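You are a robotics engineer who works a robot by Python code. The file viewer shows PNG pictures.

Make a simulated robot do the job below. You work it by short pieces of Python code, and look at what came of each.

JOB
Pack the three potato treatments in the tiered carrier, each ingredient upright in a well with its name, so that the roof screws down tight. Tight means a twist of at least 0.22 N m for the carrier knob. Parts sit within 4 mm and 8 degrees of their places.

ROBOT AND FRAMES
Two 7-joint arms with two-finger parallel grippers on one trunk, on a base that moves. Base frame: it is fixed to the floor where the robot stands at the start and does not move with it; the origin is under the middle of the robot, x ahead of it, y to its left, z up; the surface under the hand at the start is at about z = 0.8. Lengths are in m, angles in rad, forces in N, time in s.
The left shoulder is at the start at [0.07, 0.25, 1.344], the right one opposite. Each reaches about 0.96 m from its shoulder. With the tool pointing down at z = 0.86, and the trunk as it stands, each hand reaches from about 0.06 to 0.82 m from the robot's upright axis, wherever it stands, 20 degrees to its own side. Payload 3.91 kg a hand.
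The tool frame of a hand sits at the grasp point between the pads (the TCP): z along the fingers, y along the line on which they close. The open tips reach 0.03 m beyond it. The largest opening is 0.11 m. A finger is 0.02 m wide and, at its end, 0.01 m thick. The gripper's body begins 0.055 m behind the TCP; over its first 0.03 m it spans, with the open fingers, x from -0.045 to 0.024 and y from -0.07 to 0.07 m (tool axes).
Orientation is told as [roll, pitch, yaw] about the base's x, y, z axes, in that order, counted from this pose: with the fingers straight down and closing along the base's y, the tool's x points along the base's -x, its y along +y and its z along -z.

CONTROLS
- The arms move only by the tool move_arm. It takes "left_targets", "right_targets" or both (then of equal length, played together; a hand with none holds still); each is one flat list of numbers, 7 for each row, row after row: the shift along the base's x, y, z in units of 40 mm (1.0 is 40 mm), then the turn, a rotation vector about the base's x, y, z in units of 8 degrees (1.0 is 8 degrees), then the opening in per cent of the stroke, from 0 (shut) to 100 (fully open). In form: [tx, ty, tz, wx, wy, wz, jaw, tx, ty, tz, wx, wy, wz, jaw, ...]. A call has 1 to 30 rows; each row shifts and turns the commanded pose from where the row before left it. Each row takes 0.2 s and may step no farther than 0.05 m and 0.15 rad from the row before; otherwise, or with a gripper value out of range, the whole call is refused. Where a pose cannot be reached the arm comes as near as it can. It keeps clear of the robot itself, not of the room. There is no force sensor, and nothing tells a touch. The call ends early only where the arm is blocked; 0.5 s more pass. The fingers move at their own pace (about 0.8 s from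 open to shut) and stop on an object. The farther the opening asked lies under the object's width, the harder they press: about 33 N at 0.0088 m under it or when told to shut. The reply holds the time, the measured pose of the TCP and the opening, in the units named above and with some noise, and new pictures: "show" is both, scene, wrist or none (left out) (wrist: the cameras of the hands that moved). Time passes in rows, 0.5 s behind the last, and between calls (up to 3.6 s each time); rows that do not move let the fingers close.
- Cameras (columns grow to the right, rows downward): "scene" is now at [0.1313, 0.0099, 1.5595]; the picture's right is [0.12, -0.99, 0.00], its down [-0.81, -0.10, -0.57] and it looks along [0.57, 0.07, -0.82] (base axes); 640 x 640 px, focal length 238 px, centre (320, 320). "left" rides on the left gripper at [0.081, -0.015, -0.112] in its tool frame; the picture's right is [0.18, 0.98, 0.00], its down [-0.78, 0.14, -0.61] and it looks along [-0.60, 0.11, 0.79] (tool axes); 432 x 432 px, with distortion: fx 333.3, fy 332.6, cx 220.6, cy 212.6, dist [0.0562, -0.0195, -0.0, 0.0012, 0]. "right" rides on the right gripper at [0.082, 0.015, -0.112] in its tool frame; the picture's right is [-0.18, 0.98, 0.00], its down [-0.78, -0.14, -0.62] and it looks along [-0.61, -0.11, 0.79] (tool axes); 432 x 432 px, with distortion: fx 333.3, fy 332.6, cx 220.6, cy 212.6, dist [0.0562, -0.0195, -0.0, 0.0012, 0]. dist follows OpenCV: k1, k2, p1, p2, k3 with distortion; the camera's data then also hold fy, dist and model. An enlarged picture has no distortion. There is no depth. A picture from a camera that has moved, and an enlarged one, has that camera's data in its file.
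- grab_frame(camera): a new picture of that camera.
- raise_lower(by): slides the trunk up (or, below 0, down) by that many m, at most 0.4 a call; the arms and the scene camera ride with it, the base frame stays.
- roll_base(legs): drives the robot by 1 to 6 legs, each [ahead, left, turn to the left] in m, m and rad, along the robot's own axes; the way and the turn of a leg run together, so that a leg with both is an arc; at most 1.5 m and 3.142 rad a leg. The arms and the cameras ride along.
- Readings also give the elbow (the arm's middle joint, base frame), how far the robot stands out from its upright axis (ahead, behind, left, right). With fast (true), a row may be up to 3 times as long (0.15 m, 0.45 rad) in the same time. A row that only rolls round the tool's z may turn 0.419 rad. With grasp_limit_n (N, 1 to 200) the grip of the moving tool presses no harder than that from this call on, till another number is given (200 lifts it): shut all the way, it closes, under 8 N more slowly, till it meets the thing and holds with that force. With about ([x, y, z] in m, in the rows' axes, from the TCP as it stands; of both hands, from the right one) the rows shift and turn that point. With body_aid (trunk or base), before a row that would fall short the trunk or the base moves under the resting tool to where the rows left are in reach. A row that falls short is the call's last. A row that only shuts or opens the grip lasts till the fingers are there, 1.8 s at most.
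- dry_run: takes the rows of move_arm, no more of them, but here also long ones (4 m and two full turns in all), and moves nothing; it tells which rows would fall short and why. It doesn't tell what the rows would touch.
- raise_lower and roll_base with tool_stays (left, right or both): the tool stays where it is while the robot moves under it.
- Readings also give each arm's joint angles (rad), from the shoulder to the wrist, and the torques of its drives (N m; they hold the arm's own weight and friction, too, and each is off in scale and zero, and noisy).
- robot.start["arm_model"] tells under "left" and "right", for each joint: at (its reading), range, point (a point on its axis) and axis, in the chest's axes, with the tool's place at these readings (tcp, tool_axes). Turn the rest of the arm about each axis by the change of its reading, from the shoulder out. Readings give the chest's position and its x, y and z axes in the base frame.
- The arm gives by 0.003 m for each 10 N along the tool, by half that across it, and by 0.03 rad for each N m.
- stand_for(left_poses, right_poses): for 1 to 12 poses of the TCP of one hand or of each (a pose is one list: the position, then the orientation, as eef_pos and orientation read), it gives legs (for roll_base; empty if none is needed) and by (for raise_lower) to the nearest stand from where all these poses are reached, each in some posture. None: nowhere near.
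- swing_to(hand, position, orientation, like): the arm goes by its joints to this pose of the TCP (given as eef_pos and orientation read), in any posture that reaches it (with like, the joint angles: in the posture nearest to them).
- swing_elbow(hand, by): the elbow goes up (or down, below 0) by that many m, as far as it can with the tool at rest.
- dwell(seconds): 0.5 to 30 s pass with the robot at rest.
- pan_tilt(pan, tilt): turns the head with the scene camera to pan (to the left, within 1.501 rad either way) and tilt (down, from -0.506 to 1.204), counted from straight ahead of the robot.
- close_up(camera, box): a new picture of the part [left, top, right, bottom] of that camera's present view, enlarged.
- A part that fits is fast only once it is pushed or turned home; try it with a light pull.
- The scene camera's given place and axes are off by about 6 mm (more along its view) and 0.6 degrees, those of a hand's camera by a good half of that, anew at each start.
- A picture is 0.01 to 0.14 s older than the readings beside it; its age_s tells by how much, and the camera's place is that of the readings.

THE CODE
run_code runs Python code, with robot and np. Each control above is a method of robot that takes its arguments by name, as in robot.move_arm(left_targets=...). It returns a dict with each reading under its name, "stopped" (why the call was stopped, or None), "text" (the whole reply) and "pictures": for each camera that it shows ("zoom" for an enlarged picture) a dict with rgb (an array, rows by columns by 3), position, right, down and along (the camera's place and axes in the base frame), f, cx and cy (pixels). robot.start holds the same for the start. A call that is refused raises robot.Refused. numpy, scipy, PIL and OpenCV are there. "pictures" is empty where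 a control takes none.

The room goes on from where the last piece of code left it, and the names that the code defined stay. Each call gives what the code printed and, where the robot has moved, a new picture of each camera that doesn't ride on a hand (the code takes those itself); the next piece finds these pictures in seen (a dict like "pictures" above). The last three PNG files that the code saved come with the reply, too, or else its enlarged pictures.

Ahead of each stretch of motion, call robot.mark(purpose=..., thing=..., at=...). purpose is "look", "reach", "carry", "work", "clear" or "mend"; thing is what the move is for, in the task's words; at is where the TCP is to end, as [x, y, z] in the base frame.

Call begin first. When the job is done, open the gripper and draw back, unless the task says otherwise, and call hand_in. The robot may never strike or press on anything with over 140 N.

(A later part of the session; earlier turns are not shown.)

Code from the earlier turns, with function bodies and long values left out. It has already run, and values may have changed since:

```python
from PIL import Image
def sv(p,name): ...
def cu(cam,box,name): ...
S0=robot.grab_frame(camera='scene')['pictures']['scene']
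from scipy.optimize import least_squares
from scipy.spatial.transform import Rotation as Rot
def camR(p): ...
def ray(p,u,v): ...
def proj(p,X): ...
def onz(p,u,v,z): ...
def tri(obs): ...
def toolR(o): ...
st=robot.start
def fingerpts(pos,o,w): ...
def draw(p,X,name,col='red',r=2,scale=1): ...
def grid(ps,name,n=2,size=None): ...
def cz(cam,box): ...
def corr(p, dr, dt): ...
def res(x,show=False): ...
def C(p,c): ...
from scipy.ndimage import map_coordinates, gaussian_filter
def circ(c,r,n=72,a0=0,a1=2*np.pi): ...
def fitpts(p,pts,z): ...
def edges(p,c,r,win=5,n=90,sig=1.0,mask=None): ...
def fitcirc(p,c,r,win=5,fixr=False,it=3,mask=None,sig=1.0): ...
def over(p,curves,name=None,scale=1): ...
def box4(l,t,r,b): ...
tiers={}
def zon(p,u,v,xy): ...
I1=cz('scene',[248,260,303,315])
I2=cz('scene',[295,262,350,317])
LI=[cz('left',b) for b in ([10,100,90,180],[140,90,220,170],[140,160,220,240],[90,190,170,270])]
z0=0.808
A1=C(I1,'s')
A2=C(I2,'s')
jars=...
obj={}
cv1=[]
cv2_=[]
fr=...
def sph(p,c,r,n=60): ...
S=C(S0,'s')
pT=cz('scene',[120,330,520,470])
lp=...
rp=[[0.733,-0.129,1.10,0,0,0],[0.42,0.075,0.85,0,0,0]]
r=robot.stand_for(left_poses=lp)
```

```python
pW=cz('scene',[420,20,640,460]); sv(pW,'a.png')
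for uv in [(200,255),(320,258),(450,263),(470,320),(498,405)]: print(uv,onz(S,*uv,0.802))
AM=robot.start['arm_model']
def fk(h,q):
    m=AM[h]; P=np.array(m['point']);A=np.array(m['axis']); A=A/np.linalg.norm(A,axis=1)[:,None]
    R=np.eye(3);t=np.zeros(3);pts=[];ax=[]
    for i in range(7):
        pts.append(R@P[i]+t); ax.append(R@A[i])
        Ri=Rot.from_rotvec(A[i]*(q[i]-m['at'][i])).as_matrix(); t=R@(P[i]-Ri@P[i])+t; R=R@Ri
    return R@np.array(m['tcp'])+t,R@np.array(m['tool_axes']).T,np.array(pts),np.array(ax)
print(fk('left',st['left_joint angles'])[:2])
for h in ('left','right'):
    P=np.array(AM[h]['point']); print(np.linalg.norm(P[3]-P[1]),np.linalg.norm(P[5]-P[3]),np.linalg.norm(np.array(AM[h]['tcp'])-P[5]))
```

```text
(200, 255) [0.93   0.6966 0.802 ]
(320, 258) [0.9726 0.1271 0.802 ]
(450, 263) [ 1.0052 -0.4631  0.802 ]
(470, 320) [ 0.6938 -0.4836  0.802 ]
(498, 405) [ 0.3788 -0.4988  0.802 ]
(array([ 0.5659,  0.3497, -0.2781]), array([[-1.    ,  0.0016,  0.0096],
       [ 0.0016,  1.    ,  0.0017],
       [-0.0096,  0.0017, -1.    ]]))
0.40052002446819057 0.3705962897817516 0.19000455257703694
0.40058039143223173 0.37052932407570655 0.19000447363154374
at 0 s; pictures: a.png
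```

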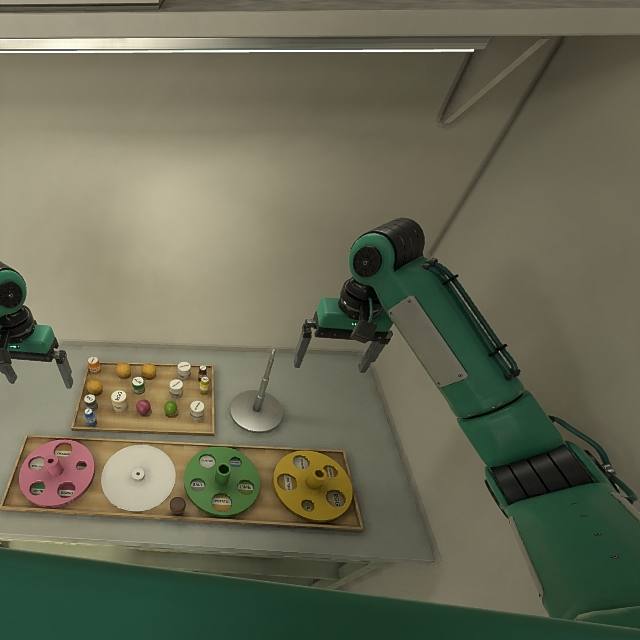

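```python
Wc=C(pW,'s')
for uv in [(555,42),(500,135),(432,252),(320,10),(320,50)]:
    o,d=ray(Wc,*uv); print(o+d*(1.015-o[0])/d[0])
def Rz(a): return Rot.from_euler('z',a).as_matrix()
def ori(yaw,tilt=0,flip=False):
    # yaw: heading of the hand (deg); tilt: fingers lean forward along the heading (deg); flip: camera on the far/top side
    R=Rz(np.radians(yaw))@Rot.from_euler('y',-np.radians(tilt)).as_matrix()@np.diag([-1.,1,-1])
    return R@Rz(np.pi) if flip else R
def ik(h,p,R,q0,chest,elbow_w=0.0):
    rg=np.array(AM[h]['range']); q0=np.clip(q0,rg[:,0]+.021,rg[:,1]-.021)
    def f(q):
        t,Rr,P,_=fk(h,q); return np.r_[(t+chest-p)*10,Rot.from_matrix(Rr@R.T).as_rotvec()*2,(q-q0)*0.01]
    s=least_squares(f,q0,bounds=(rg[:,0]+.02,rg[:,1]-.02)); t,Rr,P,_=fk(h,s.x)
    return s.x,np.linalg.norm(s.fun[:3])/10,np.linalg.norm(s.fun[3:6])/2,P[3]+chest
qL=np.array(st['left_joint angles']);qR=np.array(st['right_joint angles'])
for dx,dz in [(0,-0.2),(0.04,-0.2),(0.08,-0.15),(0.08,-0.2)]:
    ch=np.array([0.006+dx,0,1.345+dz]); print('dx,dz',dx,dz)
    for nm,o in obj.items():
        w=np.r_[o['c'][:2],0.86+0.19]
        print('  ',nm,round(np.linalg.norm(w-ch-[0.0646,0.2493,0]),3),round(np.linalg.norm(w-ch-[0.0646,-0.2493,0]),3),end=';')
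    print()
```

```text
[ 1.015  -0.4835  1.4473]
[ 1.015  -0.4845  1.3322]
[ 1.015  -0.4891  1.1148]
[ 1.015  -0.1099  1.4799]
[ 1.015  -0.1239  1.437 ]
dx,dz 0 -0.2
   honey 0.773 0.972;   salt 0.636 0.853;   water 0.581 0.803;   egg 0.641 0.808;   aloe 0.707 0.839;   cotton1 0.794 0.844;   cotton2 0.722 0.785;   cotton3 0.673 0.695;   clove 0.796 0.813;   oil 0.757 0.769;   potato1 0.691 0.896;   potato2 0.76 0.913;   potato3 0.767 0.879;   onion 0.636 0.762;   lime 0.655 0.729;
dx,dz 0.04 -0.2
   honey 0.734 0.941;   salt 0.597 0.824;   water 0.541 0.775;   egg 0.602 0.777;   aloe 0.668 0.806;   cotton1 0.755 0.808;   cotton2 0.683 0.75;   cotton3 0.635 0.659;   clove 0.758 0.776;   oil 0.719 0.732;   potato1 0.651 0.866;   potato2 0.72 0.881;   potato3 0.728 0.845;   onion 0.596 0.73;   lime 0.617 0.695;
dx,dz 0.08 -0.15
   honey 0.703 0.917;   salt 0.569 0.803;   water 0.514 0.757;   egg 0.573 0.755;   aloe 0.638 0.781;   cotton1 0.725 0.779;   cotton2 0.654 0.723;   cotton3 0.608 0.633;   clove 0.728 0.747;   oil 0.691 0.704;   potato1 0.622 0.844;   potato2 0.689 0.855;   potato3 0.697 0.818;   onion 0.568 0.707;   lime 0.589 0.67;
dx,dz 0.08 -0.2
   honey 0.694 0.911;   salt 0.558 0.796;   water 0.502 0.749;   egg 0.562 0.747;   aloe 0.628 0.774;   cotton1 0.717 0.772;   cotton2 0.645 0.715;   cotton3 0.598 0.624;   clove 0.72 0.739;   oil 0.682 0.695;   potato1 0.612 0.837;   potato2 0.68 0.848;   potato3 0.688 0.811;   onion 0.557 0.698;   lime 0.578 0.661;
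at 0 s; pictures: none, as the robot has not moved
```

```python
u1=cz('scene',[130,340,330,440]); u2=cz('scene',[320,350,520,450]); grid([u1,u2],'a.png')
Kn=cz('scene',[305,352,339,386]); sv(Kn,'b.png')
u3=cz('scene',[420,220,520,320]); sv(u3,'c.png')
```

```text
at 0 s; pictures: a.png, b.png, c.png
```

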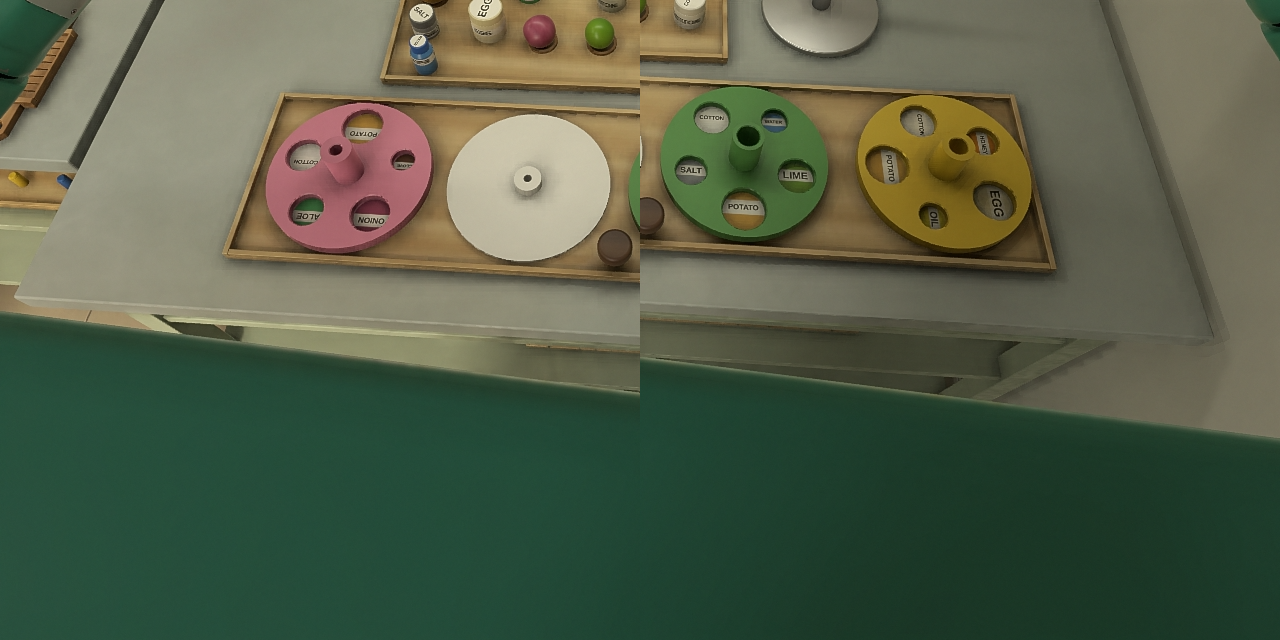

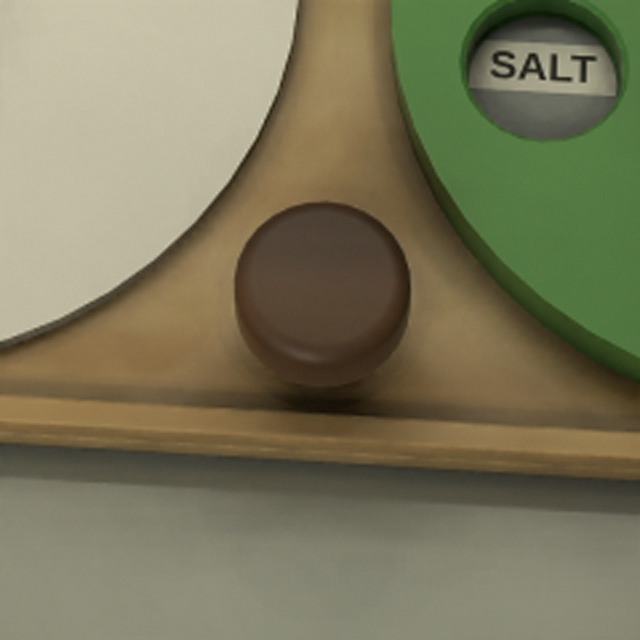

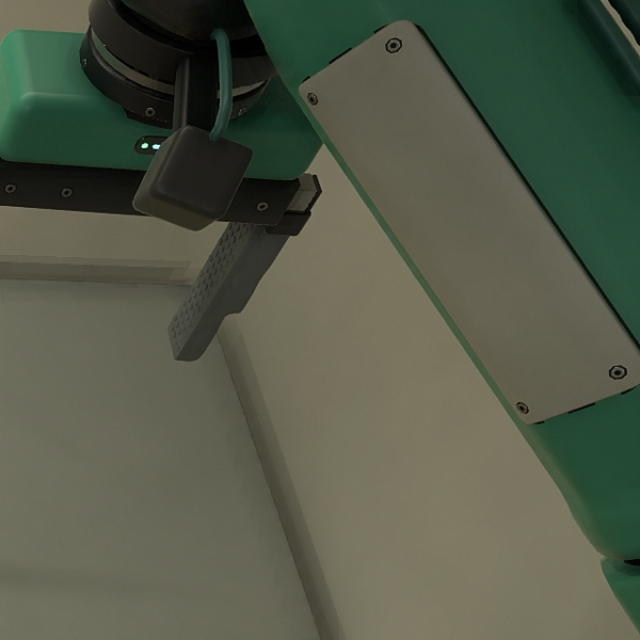

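```python
for xx in (0.86,0.9,0.94,0.98,1.05,1.2):
    r=robot.stand_for(left_poses=[[xx,0.25,0.86,0,0,0]],right_poses=[[xx,-0.25,0.86,0,0,0]]); print(xx,r['text'].replace('\n',' '))
for xx in (0.86,0.9,0.94,0.98,1.05,1.2):
    r=robot.stand_for(left_poses=[[xx,0.1,0.86,0,0,0]]); print(xx,r['text'].replace('\n',' '))
```

```text
0.86 legs: None by: None
0.9 legs: None by: None
0.94 legs: None by: None
0.98 legs: None by: None
1.05 legs: None by: None
1.2 legs: None by: None
0.86 legs: [[0.075, 0.0, 0.0], [0.0, 0.0, -0.524]] by: -0.2
0.9 legs: [[0.075, 0.0, 0.0], [0.0, 0.0, -1.047]] by: -0.1
0.94 legs: [[0.075, 0.0, 0.0], [0.0, 0.0, -1.047]] by: -0.2
0.98 legs: [[0.075, 0.0, 0.0], [0.0, 0.0, -1.047]] by: -0.3
1.05 legs: None by: None
1.2 legs: None by: None
at 0 s; pictures: scene
```

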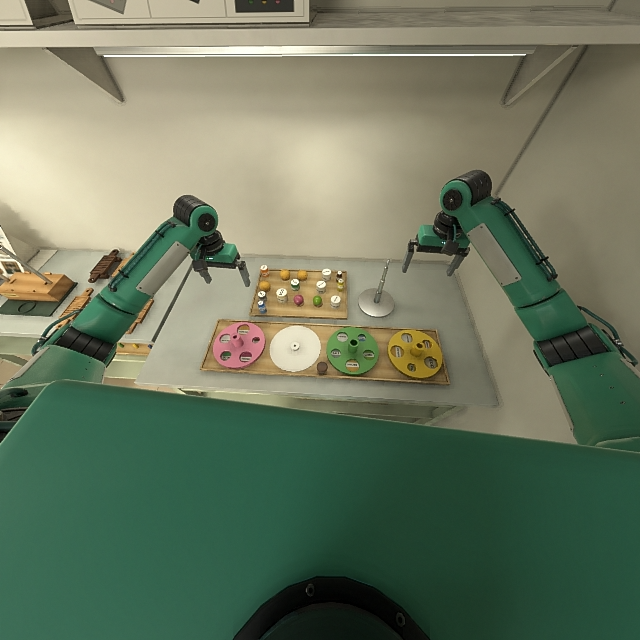

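```python
ch0=np.array([0.006,0,1.345])
def eul(R): return Rot.from_matrix(R@np.diag([-1.,1,-1])).as_euler('xyz')
qs=np.array([-0.3,0.08,-0.1,2.25,0.1,-1.95,0.3])
pT_=np.array([0.30,-0.27,0.93])
qT,e1,e2,el=ik('right',pT_,ori(0,5),qs,ch0); print(qT,e1,e2,el)
for s in np.linspace(0,1,9):
    t,R,P,_=fk('right',qR+(qT-qR)*s); print(round(s,2),t+ch0,P[3]+ch0,P[5]+ch0,eul(R))
# left arm reach from the new stand
def ikw(p,R,q0,base):
    bx,by,bh,dz=base; Rb=Rz(bh); pl=Rb.T@(np.array(p)-[bx,by,0]); q,e1,e2,el=ik('left',pl,Rb.T@R,q0,ch0+[0,0,dz]); return q,e1,e2,Rb@el+[bx,by,0]
base=(0.05,0,-0.30,0)
for nm,p,R in [('honey',[.831,.348,.85],ori(0)),('cotton1',[.841,.082,.85],ori(-20)),('clove',[.829,.027,.85],ori(0)),('eggw',[.4876,-.305,.85],ori(-30)),('honeyw',[.557,-.301,.85],ori(-30)),('oilw',[.4624,-.241,.85],ori(-30)),('aloew',[.431,.383,.85],ori(0)),('gpot',[.448,-.048,.85],ori(-20)),('top',[.733,-.129,1.10],ori(-20)),
   ('gpick',[.5,-.03,.866],ori(-68,55,True)),('ypick',[.515,-.245,.866],ori(-50,55,True)),('ppick',[.48,.36,.866],ori(-70,55,True)),('postlo',[.725,-.12,.87],ori(-50,55,True)),('posthi',[.725,-.12,1.11],ori(-50,55,True))]:
    q0=qL.copy()
    if 'pick' in nm or 'post' in nm: q0[6]=-2.0; q0[5]=-1.2
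    q,e1,e2,el=ikw(p,R,q0,base); print(nm,q.round(2),round(e1,4),round(e2,3),el.round(2))
```

```text
[-0.371   0.1988 -0.0268  2.4181  0.1786 -1.9466  0.1786] 9.552087481679748e-07 5.842365361736699e-06 [-0.0514 -0.3289  0.972 ]
0.0 [ 0.6328 -0.2183  1.1143] [ 0.3705 -0.434   1.1534] [ 0.6314 -0.2185  1.3043] [ 0.0005 -0.0072  0.0003]
0.12 [ 0.6018 -0.2001  1.071 ] [ 0.34   -0.4212  1.103 ] [ 0.598  -0.2072  1.2608] [ 0.0357 -0.0228  0.0768]
0.25 [ 0.5674 -0.1886  1.0342] [ 0.3005 -0.4083  1.0578] [ 0.5607 -0.2032  1.2235] [ 0.0716 -0.0447  0.1267]
0.38 [ 0.5303 -0.1843  1.0034] [ 0.253  -0.3953  1.0195] [ 0.5203 -0.2054  1.192 ] [ 0.102  -0.0689  0.15  ]
0.5 [ 0.4907 -0.1877  0.978 ] [ 0.1988 -0.3822  0.9895] [ 0.4773 -0.213   1.1658] [ 0.1214 -0.0906  0.1488]
0.62 [ 0.4485 -0.1987  0.9575] [ 0.1394 -0.369   0.969 ] [ 0.4318 -0.2247  1.145 ] [ 0.1249 -0.1056  0.1275]
0.75 [ 0.403  -0.2167  0.9421] [ 0.0766 -0.3557  0.959 ] [ 0.384  -0.2391  1.1299] [ 0.1079 -0.1111  0.0915]
0.88 [ 0.3536 -0.241   0.9325] [ 0.0124 -0.3423  0.9599] [ 0.3343 -0.2547  1.121 ] [ 0.067  -0.1051  0.0471]
1.0 [ 0.3  -0.27  0.93] [-0.0514 -0.3289  0.972 ] [ 0.2835 -0.27    1.1193] [-0.     -0.0873 -0.    ]
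honey [ 0.71  0.71 -0.6   0.83  0.91 -1.38  0.17] 0.0 0.0 [0.47 0.39 1.12]
cotton1 [ 0.88  0.35 -0.79  0.75  0.79 -1.4   0.16] 0.0 0.0 [0.52 0.25 1.12]
clove [ 0.88  0.26 -0.77  0.74  0.73 -1.42  0.57] 0.0 0.0 [0.52 0.21 1.11]
eggw [ 0.67 -0.19 -1.12  1.12  0.52 -1.6   0.84] 0.0 0.0 [0.4  0.06 1.05]
honeyw [ 0.76 -0.2  -1.06  0.94  0.57 -1.53  0.72] 0.0 0.0 [0.43 0.04 1.07]
oilw [ 0.57 -0.03 -1.12  1.4   0.51 -1.68  0.9 ] 0.0 0.0 [0.4  0.12 1.02]
aloew [ 0.08  1.55 -1.12  2.09  0.86 -0.74  1.15] 0.0 0.0 [0.32 0.6  1.32]
gpot [ 0.33  0.39 -0.99  1.91  0.5  -1.74  1.  ] 0.0 0.0 [0.36 0.31 0.99]
top [ 1.06  0.17 -0.81  1.26  0.84 -1.95  0.69] 0.0 0.0 [0.54 0.16 1.16]
gpick [ 0.26  0.82 -1.1   1.97  0.26 -0.42 -2.74] 0.0 0.0 [0.35 0.46 1.07]
ypick [ 0.43  0.25 -1.23  1.65 -0.21 -0.84 -2.25] 0.0 0.0 [0.38 0.24 0.99]
ppick [-0.01  1.54 -1.2   1.75  0.46  0.59 -2.85] 0.0 0.0 [0.32 0.6  1.32]
postlo [ 0.61  0.48 -1.08  1.43  0.37 -0.49 -2.65] 0.0 0.0 [0.45 0.32 1.05]
posthi [ 0.85  0.59 -0.96  1.83  0.62 -0.96 -2.66] 0.0 0.0 [0.51 0.34 1.13]
at 0 s; pictures: none, as the robot has not moved
```

```python
robot.mark(purpose="clear",thing="right arm, away from the carrier and the wall",at=[0.30,-0.27,0.93])
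r=robot.swing_to(hand='right',position=[0.30,-0.27,0.93],orientation=[0,-0.087,0],like=[float(v) for v in qT])
print(r['text'])
```

```text
time: 4.2
left_eef_pos: [0.5752, 0.3511, 1.0594]
left_orientation: [0.002, 0.001, 0.0]
left_gripper_width: 0.11
left_joint angles: [0.689, 0.784, -0.56, 1.766, 1.023, -1.93, 0.571]
left_joint torques: [18.05, 6.38, 4.89, 5.15, 0.08, -0.09, -0.02]
left_elbow: [0.2678, 0.5251, 1.1325]
right_eef_pos: [0.3004, -0.2686, 0.9285]
right_orientation: [-0.004, -0.087, 0.002]
right_gripper_width: 0.1099
right_joint angles: [-0.37, 0.211, -0.028, 2.424, 0.187, -1.946, 0.188]
right_joint torques: [0.43, 4.19, 1.6, 6.52, -0.13, -0.11, 0.02]
right_elbow: [-0.0511, -0.3333, 0.9749]
trunk travel left (down, up): [-0.779, 0.161]
robot x, y, heading: [-0.002, 0.0018, -0.002]
stands out: [0.63, 0.29, 0.613, 0.395]
chest position: [0.0041, 0.0013, 1.3439]
chest axes: [[1.0, 0.0, -0.0022], [0.0, 1.0, -0.0007], [0.0022, 0.0007, 1.0]]
head pan, tilt: [0.12, 0.956]
at 4 s; pictures: scene
```

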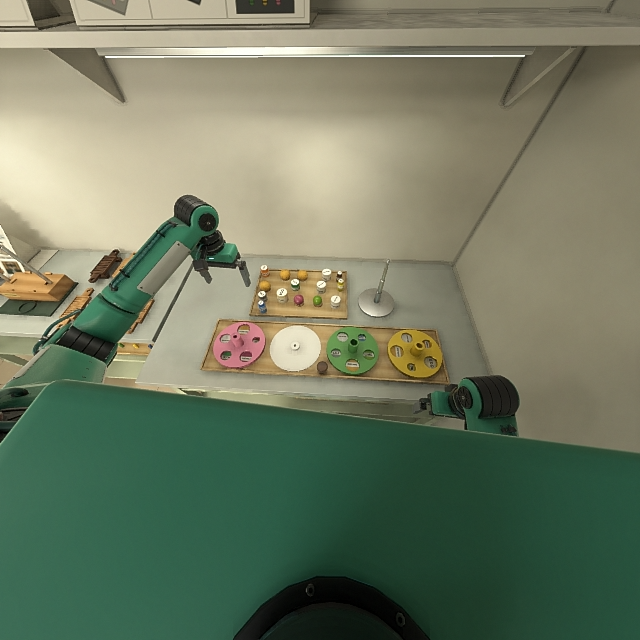

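```python
R2=robot.grab_frame(camera='right')['pictures']['right']
L0b=robot.grab_frame(camera='left')['pictures']['left']
print(L0b['position'],L0b['along'],R2['position'],seen['scene']['position'])
robot.mark(purpose="reach",thing="ingredients on their tray",at=[0.703,0.16,1.06])
r=robot.roll_base(legs=[[0.05,0,-0.30]])
print(r['text'])
L3=robot.grab_frame(camera='left')['pictures']['left']; print({k:v for k,v in L3.items() if k!='rgb'})
R3=robot.grab_frame(camera='right')['pictures']['right']
grid([L3,R3,R2],'a.png')
```

```text
[0.4921 0.3343 1.1736] [ 0.6043  0.109  -0.7893] [ 0.208  -0.2546  1.0342] [0.1286 0.0102 1.56  ]
time: 5.7
left_eef_pos: [0.7019, 0.1599, 1.0604]
left_orientation: [-0.001, 0.002, -0.299]
left_gripper_width: 0.11
left_joint angles: [0.689, 0.785, -0.56, 1.768, 1.025, -1.93, 0.571]
left_joint torques: [19.06, 5.61, 4.56, 5.07, -0.02, 0.04, -0.05]
left_elbow: [0.4613, 0.4176, 1.1304]
right_eef_pos: [0.257, -0.3531, 0.9315]
right_orientation: [-0.003, -0.087, -0.299]
right_gripper_width: 0.1099
right_joint angles: [-0.372, 0.211, -0.028, 2.426, 0.187, -1.944, 0.188]
right_joint torques: [1.06, 2.27, 1.23, 6.76, -0.1, -0.15, -0.13]
right_elbow: [-0.097, -0.3069, 0.9723]
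trunk travel left (down, up): [-0.78, 0.16]
robot x, y, heading: [0.0463, -0.0085, -0.3]
stands out: [0.628, 0.29, 0.614, 0.395]
chest position: [0.0526, -0.0065, 1.3447]
chest axes: [[0.9558, -0.2941, -0.0015], [0.2941, 0.9558, -0.001], [0.0017, 0.0005, 1.0]]
head pan, tilt: [0.12, 0.956]
{'position': array([0.6193, 0.1691, 1.1744]), 'right': array([0.1185, 0.9929, 0.0008]), 'down': array([ 0.7836, -0.094 ,  0.6142]), 'along': array([ 0.6099, -0.0723, -0.7892]), 'f': 333.3, 'cx': 220.6, 'cy': 212.6, 'fy': 332.6, 'dist': array([ 0.0562, -0.0195, -0.    ,  0.0012,  0.    ]), 'model': 'radial', 'age_s': 0.032}
at 6 s; pictures: scene, a.png
```

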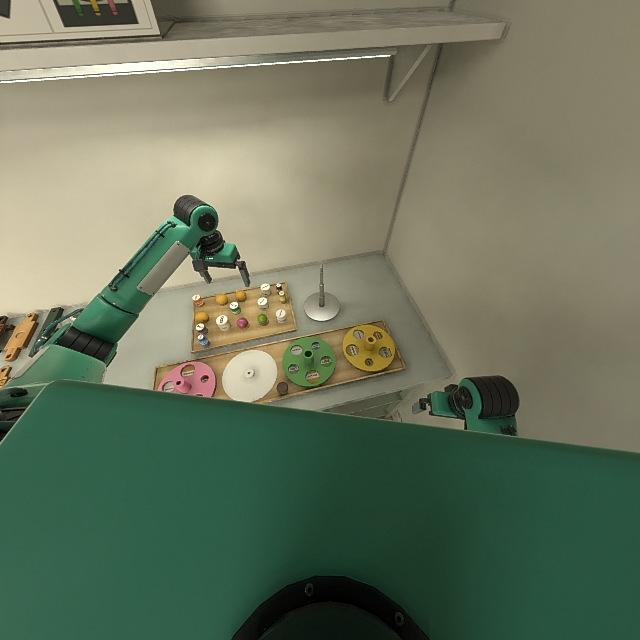

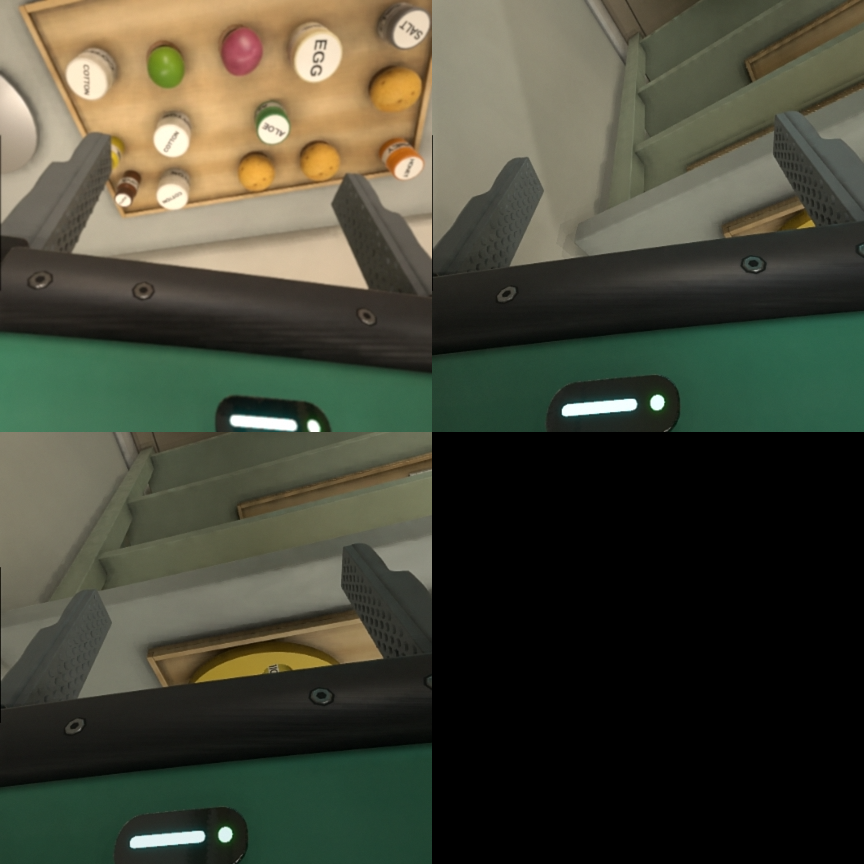

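```python
sv(cz('scene',[0,0,170,60]),'c.png')
def zoomon(cam,X,half=0.035,base=None,minbox=None):
    # enlarged picture centred on a world point
    p=base if base is not None else robot.grab_frame(camera=cam)['pictures'][cam]
    c=cam[0]; pc=C(p,c); u,v=proj(pc,X)[0]; dist=np.dot(np.array(X)-pc['position'],pc['along']); n=p['rgb'].shape[0]
    h=max(half*p['f']/dist,(n/12 if minbox is None else minbox/2)); h=min(h,n/2)
    u=np.clip(u,h,n-h); v=np.clip(v,h,n-h)
    return cz(cam,[int(round(u-h)),int(round(v-h)),int(round(u-h))+int(2*h),int(round(v-h))+int(2*h)])
OBS=[] # (raw picture, cam letter, landmark, u, v)
def labelobs(nm,cam,base,keep=True):
    o=obj[nm]; z=zoomon(cam,o['c'],0.03,base); zc=C(z,cam[0])
    c,r,e,n=fitcirc(zc,o['c'],o['rl'],win=0.0035*z['f']/np.linalg.norm(o['c']-zc['position']),sig=1.5) if False else fitlabel(zc,o['c'],o['rl'])
    u,v=proj(zc,c)[0]
    if keep: OBS.append((z,cam[0],nm,u,v))
    return c,r,e,over(zc,[circ(c,r,60)])
def fitlabel(p,c,r):
    # white disc: radial search outward from 70% radius for the strongest fall in brightness, iterated
    c=np.array(c,float); im=gaussian_filter(p['rgb'].astype(float).mean(-1),1.0)
    for it in range(4):
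        w=0.0035 if it==0 else (0.0015 if it==1 else 0.0008)
        t=np.linspace(-w,w,41); a=np.linspace(0,2*np.pi,72,endpoint=False); P=[]
        for ai in a:
            X=c+np.outer(r+t,[np.cos(ai),np.sin(ai),0]); U=proj(p,X)-.5
            if U.min()<0 or U.max()>im.shape[0]-1: continue
            g=gaussian_filter(np.gradient(map_coordinates(im,[U[:,1],U[:,0]],order=1)),1); j=np.argmin(g)
            if 0<j<40: P.append(X[j,:2])
        P=np.array(P); s=least_squares(lambda s:np.r_[np.linalg.norm(P-s[:2],axis=1)-s[2],(s[2]-r)*2],[c[0],c[1],r],loss='cauchy',f_scale=0.0002,x_scale=.001); c[:2]=s.x[:2]
    return c,s.x[2],float(np.median(np.abs(s.fun))),len(P)
S3=robot.grab_frame(camera='scene')['pictures']['scene']
ims=[];ims2=[]
for nm in ['salt','egg','aloe','cotton1','cotton2','cotton3','clove','honey']:
    c,r,e,im=labelobs(nm,'left',L3); ims.append(im); c2,r2,e2,im=labelobs(nm,'scene',S3); ims2.append(im)
    print(nm,(c-obj[nm]['c'])[:2]*1000,round(r,4),round(e,5),'| scene',(c2-obj[nm]['c'])[:2]*1000,round(r2,4),round(e2,5))
grid(ims,'a.png',3)
```

```text
salt [0.6124 0.2515] 0.0141 1e-05 | scene [-0.4328 -0.0522] 0.0141 9e-05
egg [1.0997 0.3906] 0.019 2e-05 | scene [-0.2898 -0.0781] 0.0192 9e-05
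aloe [1.162  0.4908] 0.0156 1e-05 | scene [-0.3228 -0.0055] 0.0156 0.0001
cotton1 [1.5633 0.5782] 0.0173 0.00014 | scene [-2.1337  1.0206] 0.0177 0.0001
cotton2 [1.7529 0.5393] 0.0175 0.00015 | scene [-1.6696 -0.133 ] 0.0177 0.00018
cotton3 [1.3553 0.5554] 0.0171 4e-05 | scene [-1.6812  0.1936] 0.0178 9e-05
clove [2.1973 1.4336] 0.0085 3e-05 | scene [0.0467 0.0708] 0.0086 0.0001
honey [0.6785 0.3113] 0.014 2e-05 | scene [-0.4996 -0.043 ] 0.014 0.0001
at 6 s; pictures: c.png, a.png
```

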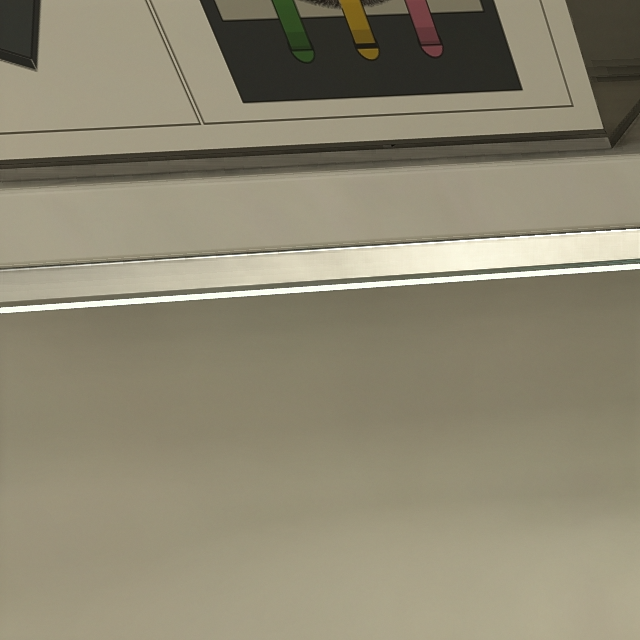

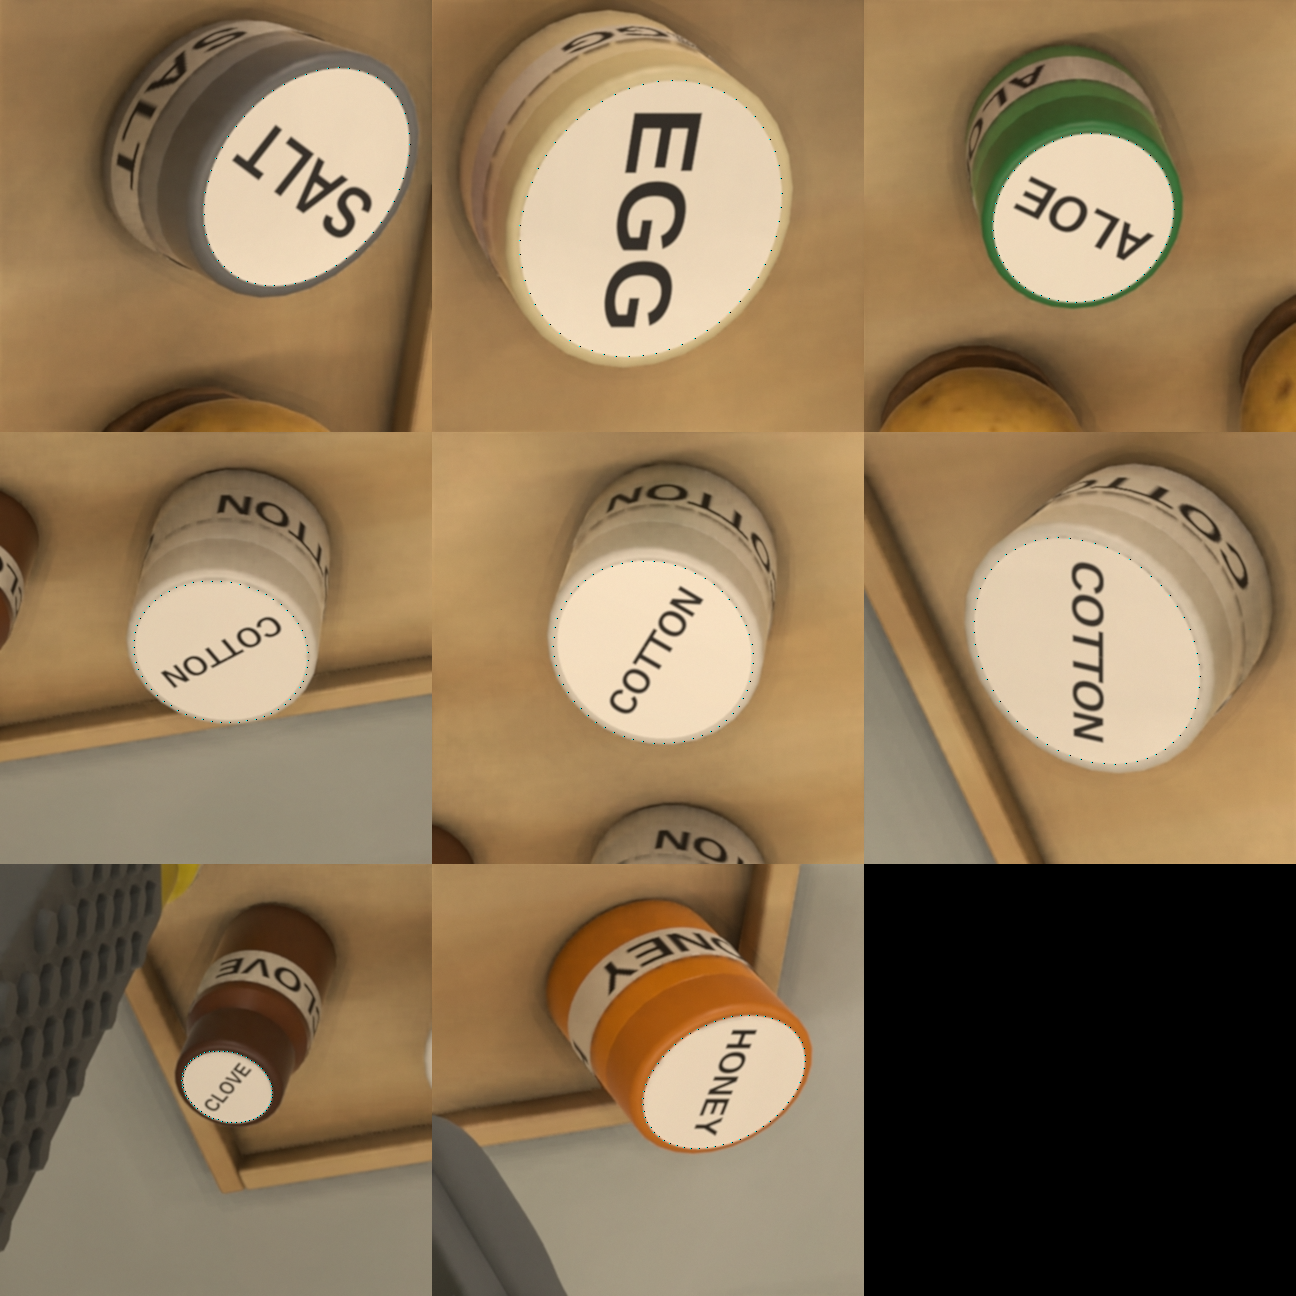

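```python
robot.mark(purpose="look",thing="card on the shelf with the tiers' colours",at=[0.702,0.16,1.06])
r=robot.pan_tilt(pan=0.55,tilt=0.45)
sv(r['pictures']['scene'],'a.png')
```

```text
at 7 s; pictures: scene, a.png
```

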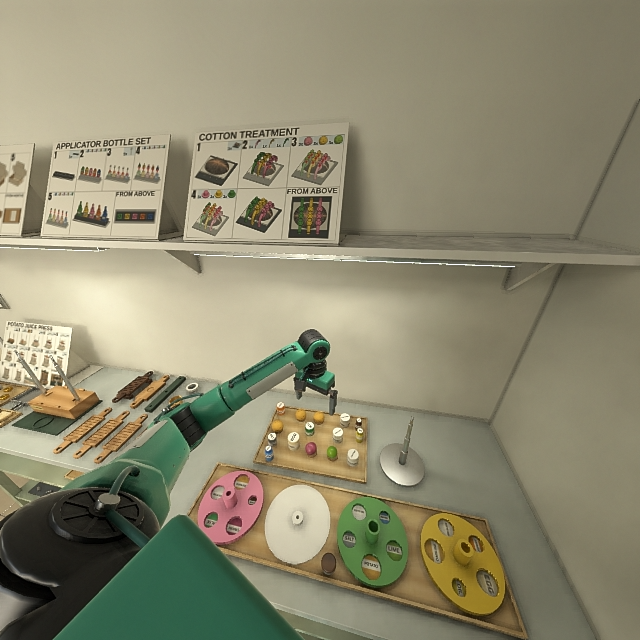

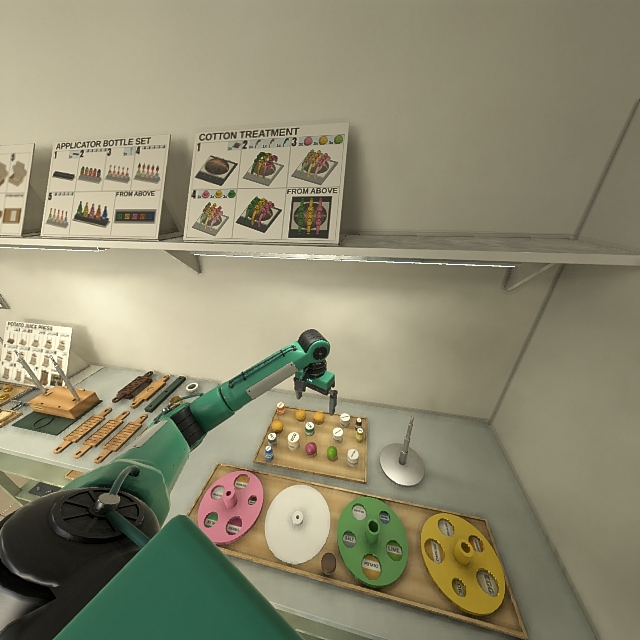

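```python
state={'r':None}; LOG=[]
state['r']=r if 'left_eef_pos' in r else None
print(r['text'][:200])
from scipy.spatial.transform import Slerp
def cur():
    r=state['r']; return np.array(r['left_eef_pos']),toolR(r['left_orientation'])
def blend(pts,rad):
    pts=[np.array(p,float) for p in pts]; out=[pts[0]]
    rad=[rad]*(len(pts)-2) if np.isscalar(rad) else rad
    for i in range(1,len(pts)-1):
        a,b,c=pts[i-1],pts[i],pts[i+1]; la,lc=np.linalg.norm(a-b),np.linalg.norm(c-b)
        da=min(rad[i-1],la*(1 if i==1 else .5)); dc=min(rad[i-1],lc*(1 if i==len(pts)-2 else .5))
        p0=b+(a-b)/max(la,1e-9)*da; p2=b+(c-b)/max(lc,1e-9)*dc
        for t in np.linspace(0,1,15): out.append((1-t)**2*p0+2*t*(1-t)*b+t*t*p2)
    out.append(pts[-1]); return np.array(out)
def plan(pts,R1,jaw0,jaw1=None,vmax=0.045,acc=0.012,dec=None,rad=0.04,rot=(0,1),jw=(0,1),wmax=0.14,start=None):
    p0,R0=cur() if start is None else start
    P=blend([p0]+list(pts),rad); s=np.r_[0,np.cumsum(np.linalg.norm(np.diff(P,axis=0),axis=1))]; Ls=s[-1]
    rv=Rot.from_matrix(R1@R0.T).as_rotvec() if not (isinstance(R1,tuple)) else R1[0]
    ang=np.linalg.norm(rv); dec=dec or acc; jaw1=jaw0 if jaw1 is None else jaw1
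    sm=lambda u,a:(lambda t:t*t*(3-2*t)*0.5+0.5*t)(np.clip((u-a[0])/max(a[1]-a[0],1e-9),0,1))
    for n in range(1,200):
        k=np.arange(n); v=np.minimum(np.minimum((k+.7)*acc,(n-k-.3)*dec),vmax)
        if v.sum()<Ls: continue
        u=np.cumsum(v)/v.sum(); fr=sm(u,rot)
        if np.max(np.diff(np.r_[0,fr]))*ang<=wmax: break
    Q=np.c_[[np.interp(u*Ls,s,P[:,i]) for i in range(3)]].T
    d=np.diff(np.vstack([p0,Q]),axis=0)/0.04; w=np.outer(np.diff(np.r_[0,fr]),rv)/np.radians(8)
    j=jaw0+(jaw1-jaw0)*(u>=jw[0])
    return np.c_[d,w,j]
def run(rows,show=False,**kw):
    for i in range(0,len(rows),30):
        r=robot.move_arm(left_targets=[float(v) for v in np.ravel(rows[i:i+30])],**kw); state['r']=r
        if r['stopped']: print('STOPPED',r['stopped']); print(r['text']); raise RuntimeError('stopped')
    if show: print(r['text'])
    return r
def dry(rows):
    return robot.dry_run(left_targets=[float(v) for v in np.ravel(rows[:30])])['text']
def J(w): return float(np.clip(w/0.11*100,0,100))
def status(tag=''):
    r=state['r']; print(tag,'t',r['time'],'pos',r['left_eef_pos'],'ori',r['left_orientation'],'w',r['left_gripper_width'],'q',r['left_joint angles'],'elbow',r['left_elbow'],'chest z',r['chest position'][2])
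def snap():
    p=robot.grab_frame(camera='left')['pictures']['left']; t,R=cur(); off=R.T@(np.array(p['position'])-t); LOG.append((t,R,p)); 
    return p,off
def fclear(c,yaw,w,others,th=0.0165):
    a=np.radians(yaw); ex=np.array([np.cos(a),np.sin(a)]); ey=np.array([-np.sin(a),np.cos(a)]); best=1
    for oc,orad in others:
        d=np.array(oc[:2])-c[:2]; x_,y_=abs(d@ex),abs(d@ey)
        best=min(best,np.hypot(max(x_-.01,0),max(y_-(w/2+th),w/2-y_,0))-orad)
    return best
ORDER=[('salt','green','salt'),('lime','green','lime'),('water','green','water'),('cotton2','green','cotton'),('potato2','green','potato'),
('cotton3','yellow','cotton'),('oil','yellow','oil'),('egg','yellow','egg'),('potato3','yellow','potato'),('honey','yellow','honey'),
('onion','pink','onion'),('aloe','pink','aloe'),('cotton1','pink','cotton'),('clove','pink','clove'),('potato1','pink','potato')]
for nm,t in tiers.items():
    # wells lie on a regular pentagon of radius 0.059
    ws=list(t['W']); an=np.array([np.arctan2(*(t['W'][w][0]-t['c'])[[1,0]]) for w in ws]); a0=np.angle(np.mean(np.exp(5j*an)))/5
    t['ang']={w:a0+np.round((a-a0)/(2*np.pi/5))*2*np.pi/5 for w,a in zip(ws,an)}
def wellc(tn,w): t=tiers[tn]; a=t['ang'][w]; return t['c']+0.059*np.array([np.cos(a),np.sin(a),0])
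left=set(obj); placed={k:[] for k in tiers}
yaws=list(range(-70,31,10)); print(yaws)
for nm,tn,w in ORDER:
    left.discard(nm); o=obj[nm]
    a=[round(1000*fclear(o['c'],y,2*o['r']+0.016,[(obj[k]['c'],obj[k]['r']) for k in left])) for y in yaws]
    b=[round(1000*fclear(wellc(tn,w),y,2*o['r']+0.010,[(tiers[tn]['c'],0.0165)]+placed[tn])) for y in yaws]
    placed[tn].append((wellc(tn,w),o['r'])); print(nm.ljust(8),'pick',a,'place',b)
```

```text
time: 7.0
left_eef_pos: [0.7012, 0.1587, 1.0599]
left_orientation: [-0.001, 0.002, -0.299]
left_gripper_width: 0.11
left_joint angles: [0.689, 0.784, -0.56, 1.766, 1.023, -1.93, 0.571]
left_joint torq
[-70, -60, -50, -40, -30, -20, -10, 0, 10, 20, 30]
salt     pick [-8, -5, 1, 8, 14, 19, 18, 19, 19, 18, 17] place [36, 33, 30, 25, 20, 13, 8, 4, 4, 5, 4]
lime     pick [8, 14, 20, 18, 13, 10, 10, 10, 9, 10, 12] place [22, 16, 9, 4, 1, 2, 2, 1, 3, 8, 15]
water    pick [50, 51, 53, 56, 58, 52, 46, 40, 36, 33, 32] place [16, 15, 14, 16, 20, 25, 28, 23, 17, 12, 8]
cotton2  pick [15, 21, 28, 33, 32, 27, 23, 22, 23, 22, 22] place [2, 2, 2, 2, 2, 6, 12, 16, 15, 15, 17]
potato2  pick [15, 12, 13, 13, 12, 7, 5, 6, 5, 5, 8] place [-2, 2, 9, 9, 10, 9, 10, 15, 11, 7, 6]
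cotton3  pick [32, 37, 44, 51, 57, 62, 67, 64, 59, 53, 46] place [2, 2, 2, 5, 11, 18, 24, 28, 33, 37, 34]
oil      pick [-5, -5, 0, 6, 12, 16, 20, 24, 28, 26, 21] place [11, 16, 22, 27, 30, 34, 34, 31, 27, 22, 16]
egg      pick [28, 22, 14, 7, 2, 0, 1, 0, 1, 5, 12] place [10, 4, 0, 0, 0, -1, 1, 7, 13, 14, 14]
potato3  pick [12, 20, 27, 32, 38, 40, 37, 33, 28, 22, 14] place [13, 12, 13, 12, 7, 1, -2, -1, -1, -2, 2]
honey    pick [22, 21, 22, 26, 31, 38, 44, 49, 54, 53, 49] place [11, 12, 16, 14, 13, 14, 14, 12, 7, 4, 5]
onion    pick [18, 17, 18, 22, 28, 35, 43, 48, 54, 58, 53] place [0, 0, 0, -1, 1, 5, 12, 19, 25, 30, 34]
aloe     pick [90, 84, 77, 71, 66, 62, 60, 60, 61, 60, 60] place [20, 26, 25, 19, 14, 10, 9, 10, 10, 9, 6]
cotton1  pick [25, 19, 12, 5, 0, 0, 1, 0, 2, 9, 16] place [13, 12, 9, 4, 1, 2, 2, 1, 3, 8, 15]
clove    pick [276, 270, 264, 259, 255, 252, 250, 250, 251, 250, 250] place [17, 21, 26, 25, 20, 15, 10, 8, 8, 9, 9]
potato1  pick [1000, 1000, 1000, 1000, 1000, 1000, 1000, 1000, 1000, 1000, 1000] place [-2, 2, 9, 14, 14, 13, 15, 17, 11, 7, 7]
at 7 s; pictures: none, as the robot has not moved
```

```python
p,off=snap(); print(p['position'],p['along'],off)
z=cz('left',[280,20,360,100]); zc=C(z,'l'); print('egg now',fitlabel(zc,obj['egg']['c'],obj['egg']['rl'])[0]-obj['egg']['c'],proj(zc,fitlabel(zc,obj['egg']['c'],obj['egg']['rl'])[0]))
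YAW=dict(salt=-25,lime=-55,water=-25,cotton2=-5,potato2=-30,cotton3=-15,oil=-15,egg=-70,potato3=-45,honey=-30,onion=0,aloe=-40,cotton1=-60,clove=-45,potato1=-30)
o=obj['salt']; tgt=np.r_[o['c'][:2],0.905]
rows=plan([np.r_[o['c'][:2],0.97],tgt],ori(-25),J(0.048),rad=0.08); print(len(rows),dry(rows))
robot.mark(purpose="reach",thing="salt",at=[float(v) for v in np.r_[o['c'][:2],0.852]])
run(rows); status(tgt); p,off=snap(); print(off); sv(p,'a.png')
```

```text
[0.6197 0.1687 1.1736] [ 0.6087 -0.0719 -0.7902] [ 0.0811 -0.0146 -0.1135]
egg now [0.     0.0005 0.    ] [[210.6671 201.8084]]
9 every row is in reach
[0.6953 0.3232 0.905 ] t 9.9 pos [0.6955, 0.324, 0.9062] ori [0.0, -0.001, -0.439] w 0.0475 q [0.398, 1.065, -0.621, 1.58, 1.1, -1.419, 0.157] elbow [0.3824, 0.5109, 1.163] chest z 1.344
[ 0.0805 -0.0171 -0.1126]
at 10 s; pictures: scene, a.png
```

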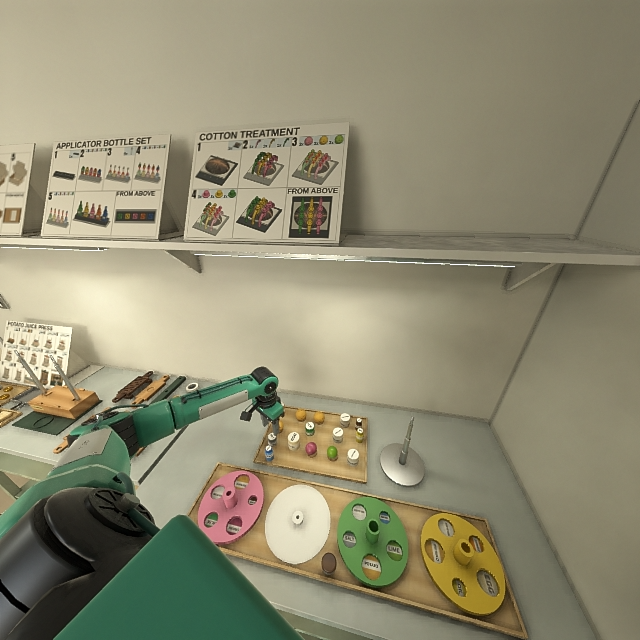

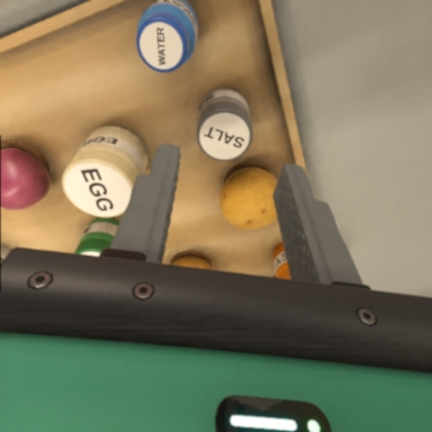

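```python
ims=[]
for nm in ['salt','water','egg']:
    c,r_,e,im=labelobs(nm,'left',p); ims.append(im); print(nm,(c-obj[nm]['c'])[:2]*1000,round(r_,4),round(e,5))
fa=cz('left',[140,130,220,210]); fb=cz('left',[250,145,330,225]); ims+= [fa,fb]
grid(ims,'a.png',3)
S4=robot.grab_frame(camera='scene')['pictures']['scene']; print({k:v for k,v in S4.items() if k!='rgb'})
for nm in ['salt','water','egg','aloe','clove','oil']:
    c,r_,e,im=labelobs(nm,'scene',S4); print(nm,(c-obj[nm]['c'])[:2]*1000,round(r_,4),round(e,5))
```

```text
salt [ 0.15   -1.6594] 0.014 3e-05
water [ 0.5062 -1.4595] 0.009 2e-05
egg [ 0.8477 -0.9817] 0.0193 0.00015
{'position': array([0.1957, 0.0028, 1.6042]), 'right': array([ 0.2477, -0.9688,  0.    ]), 'down': array([-0.4239, -0.1084, -0.8992]), 'along': array([ 0.8712,  0.2227, -0.4375]), 'f': 238.2, 'cx': 320.0, 'cy': 320.0, 'age_s': 0.025}
salt [-1.5827 -1.2337] 0.014 0.0001
water [-1.3606 -1.1859] 0.0091 6e-05
egg [-1.4175 -1.0881] 0.0192 0.00012
aloe [-1.6428 -0.8914] 0.0155 8e-05
clove [-1.2895 -0.427 ] 0.0085 9e-05
oil [-1.5911 -0.3963] 0.0091 8e-05
at 10 s; pictures: a.png
```

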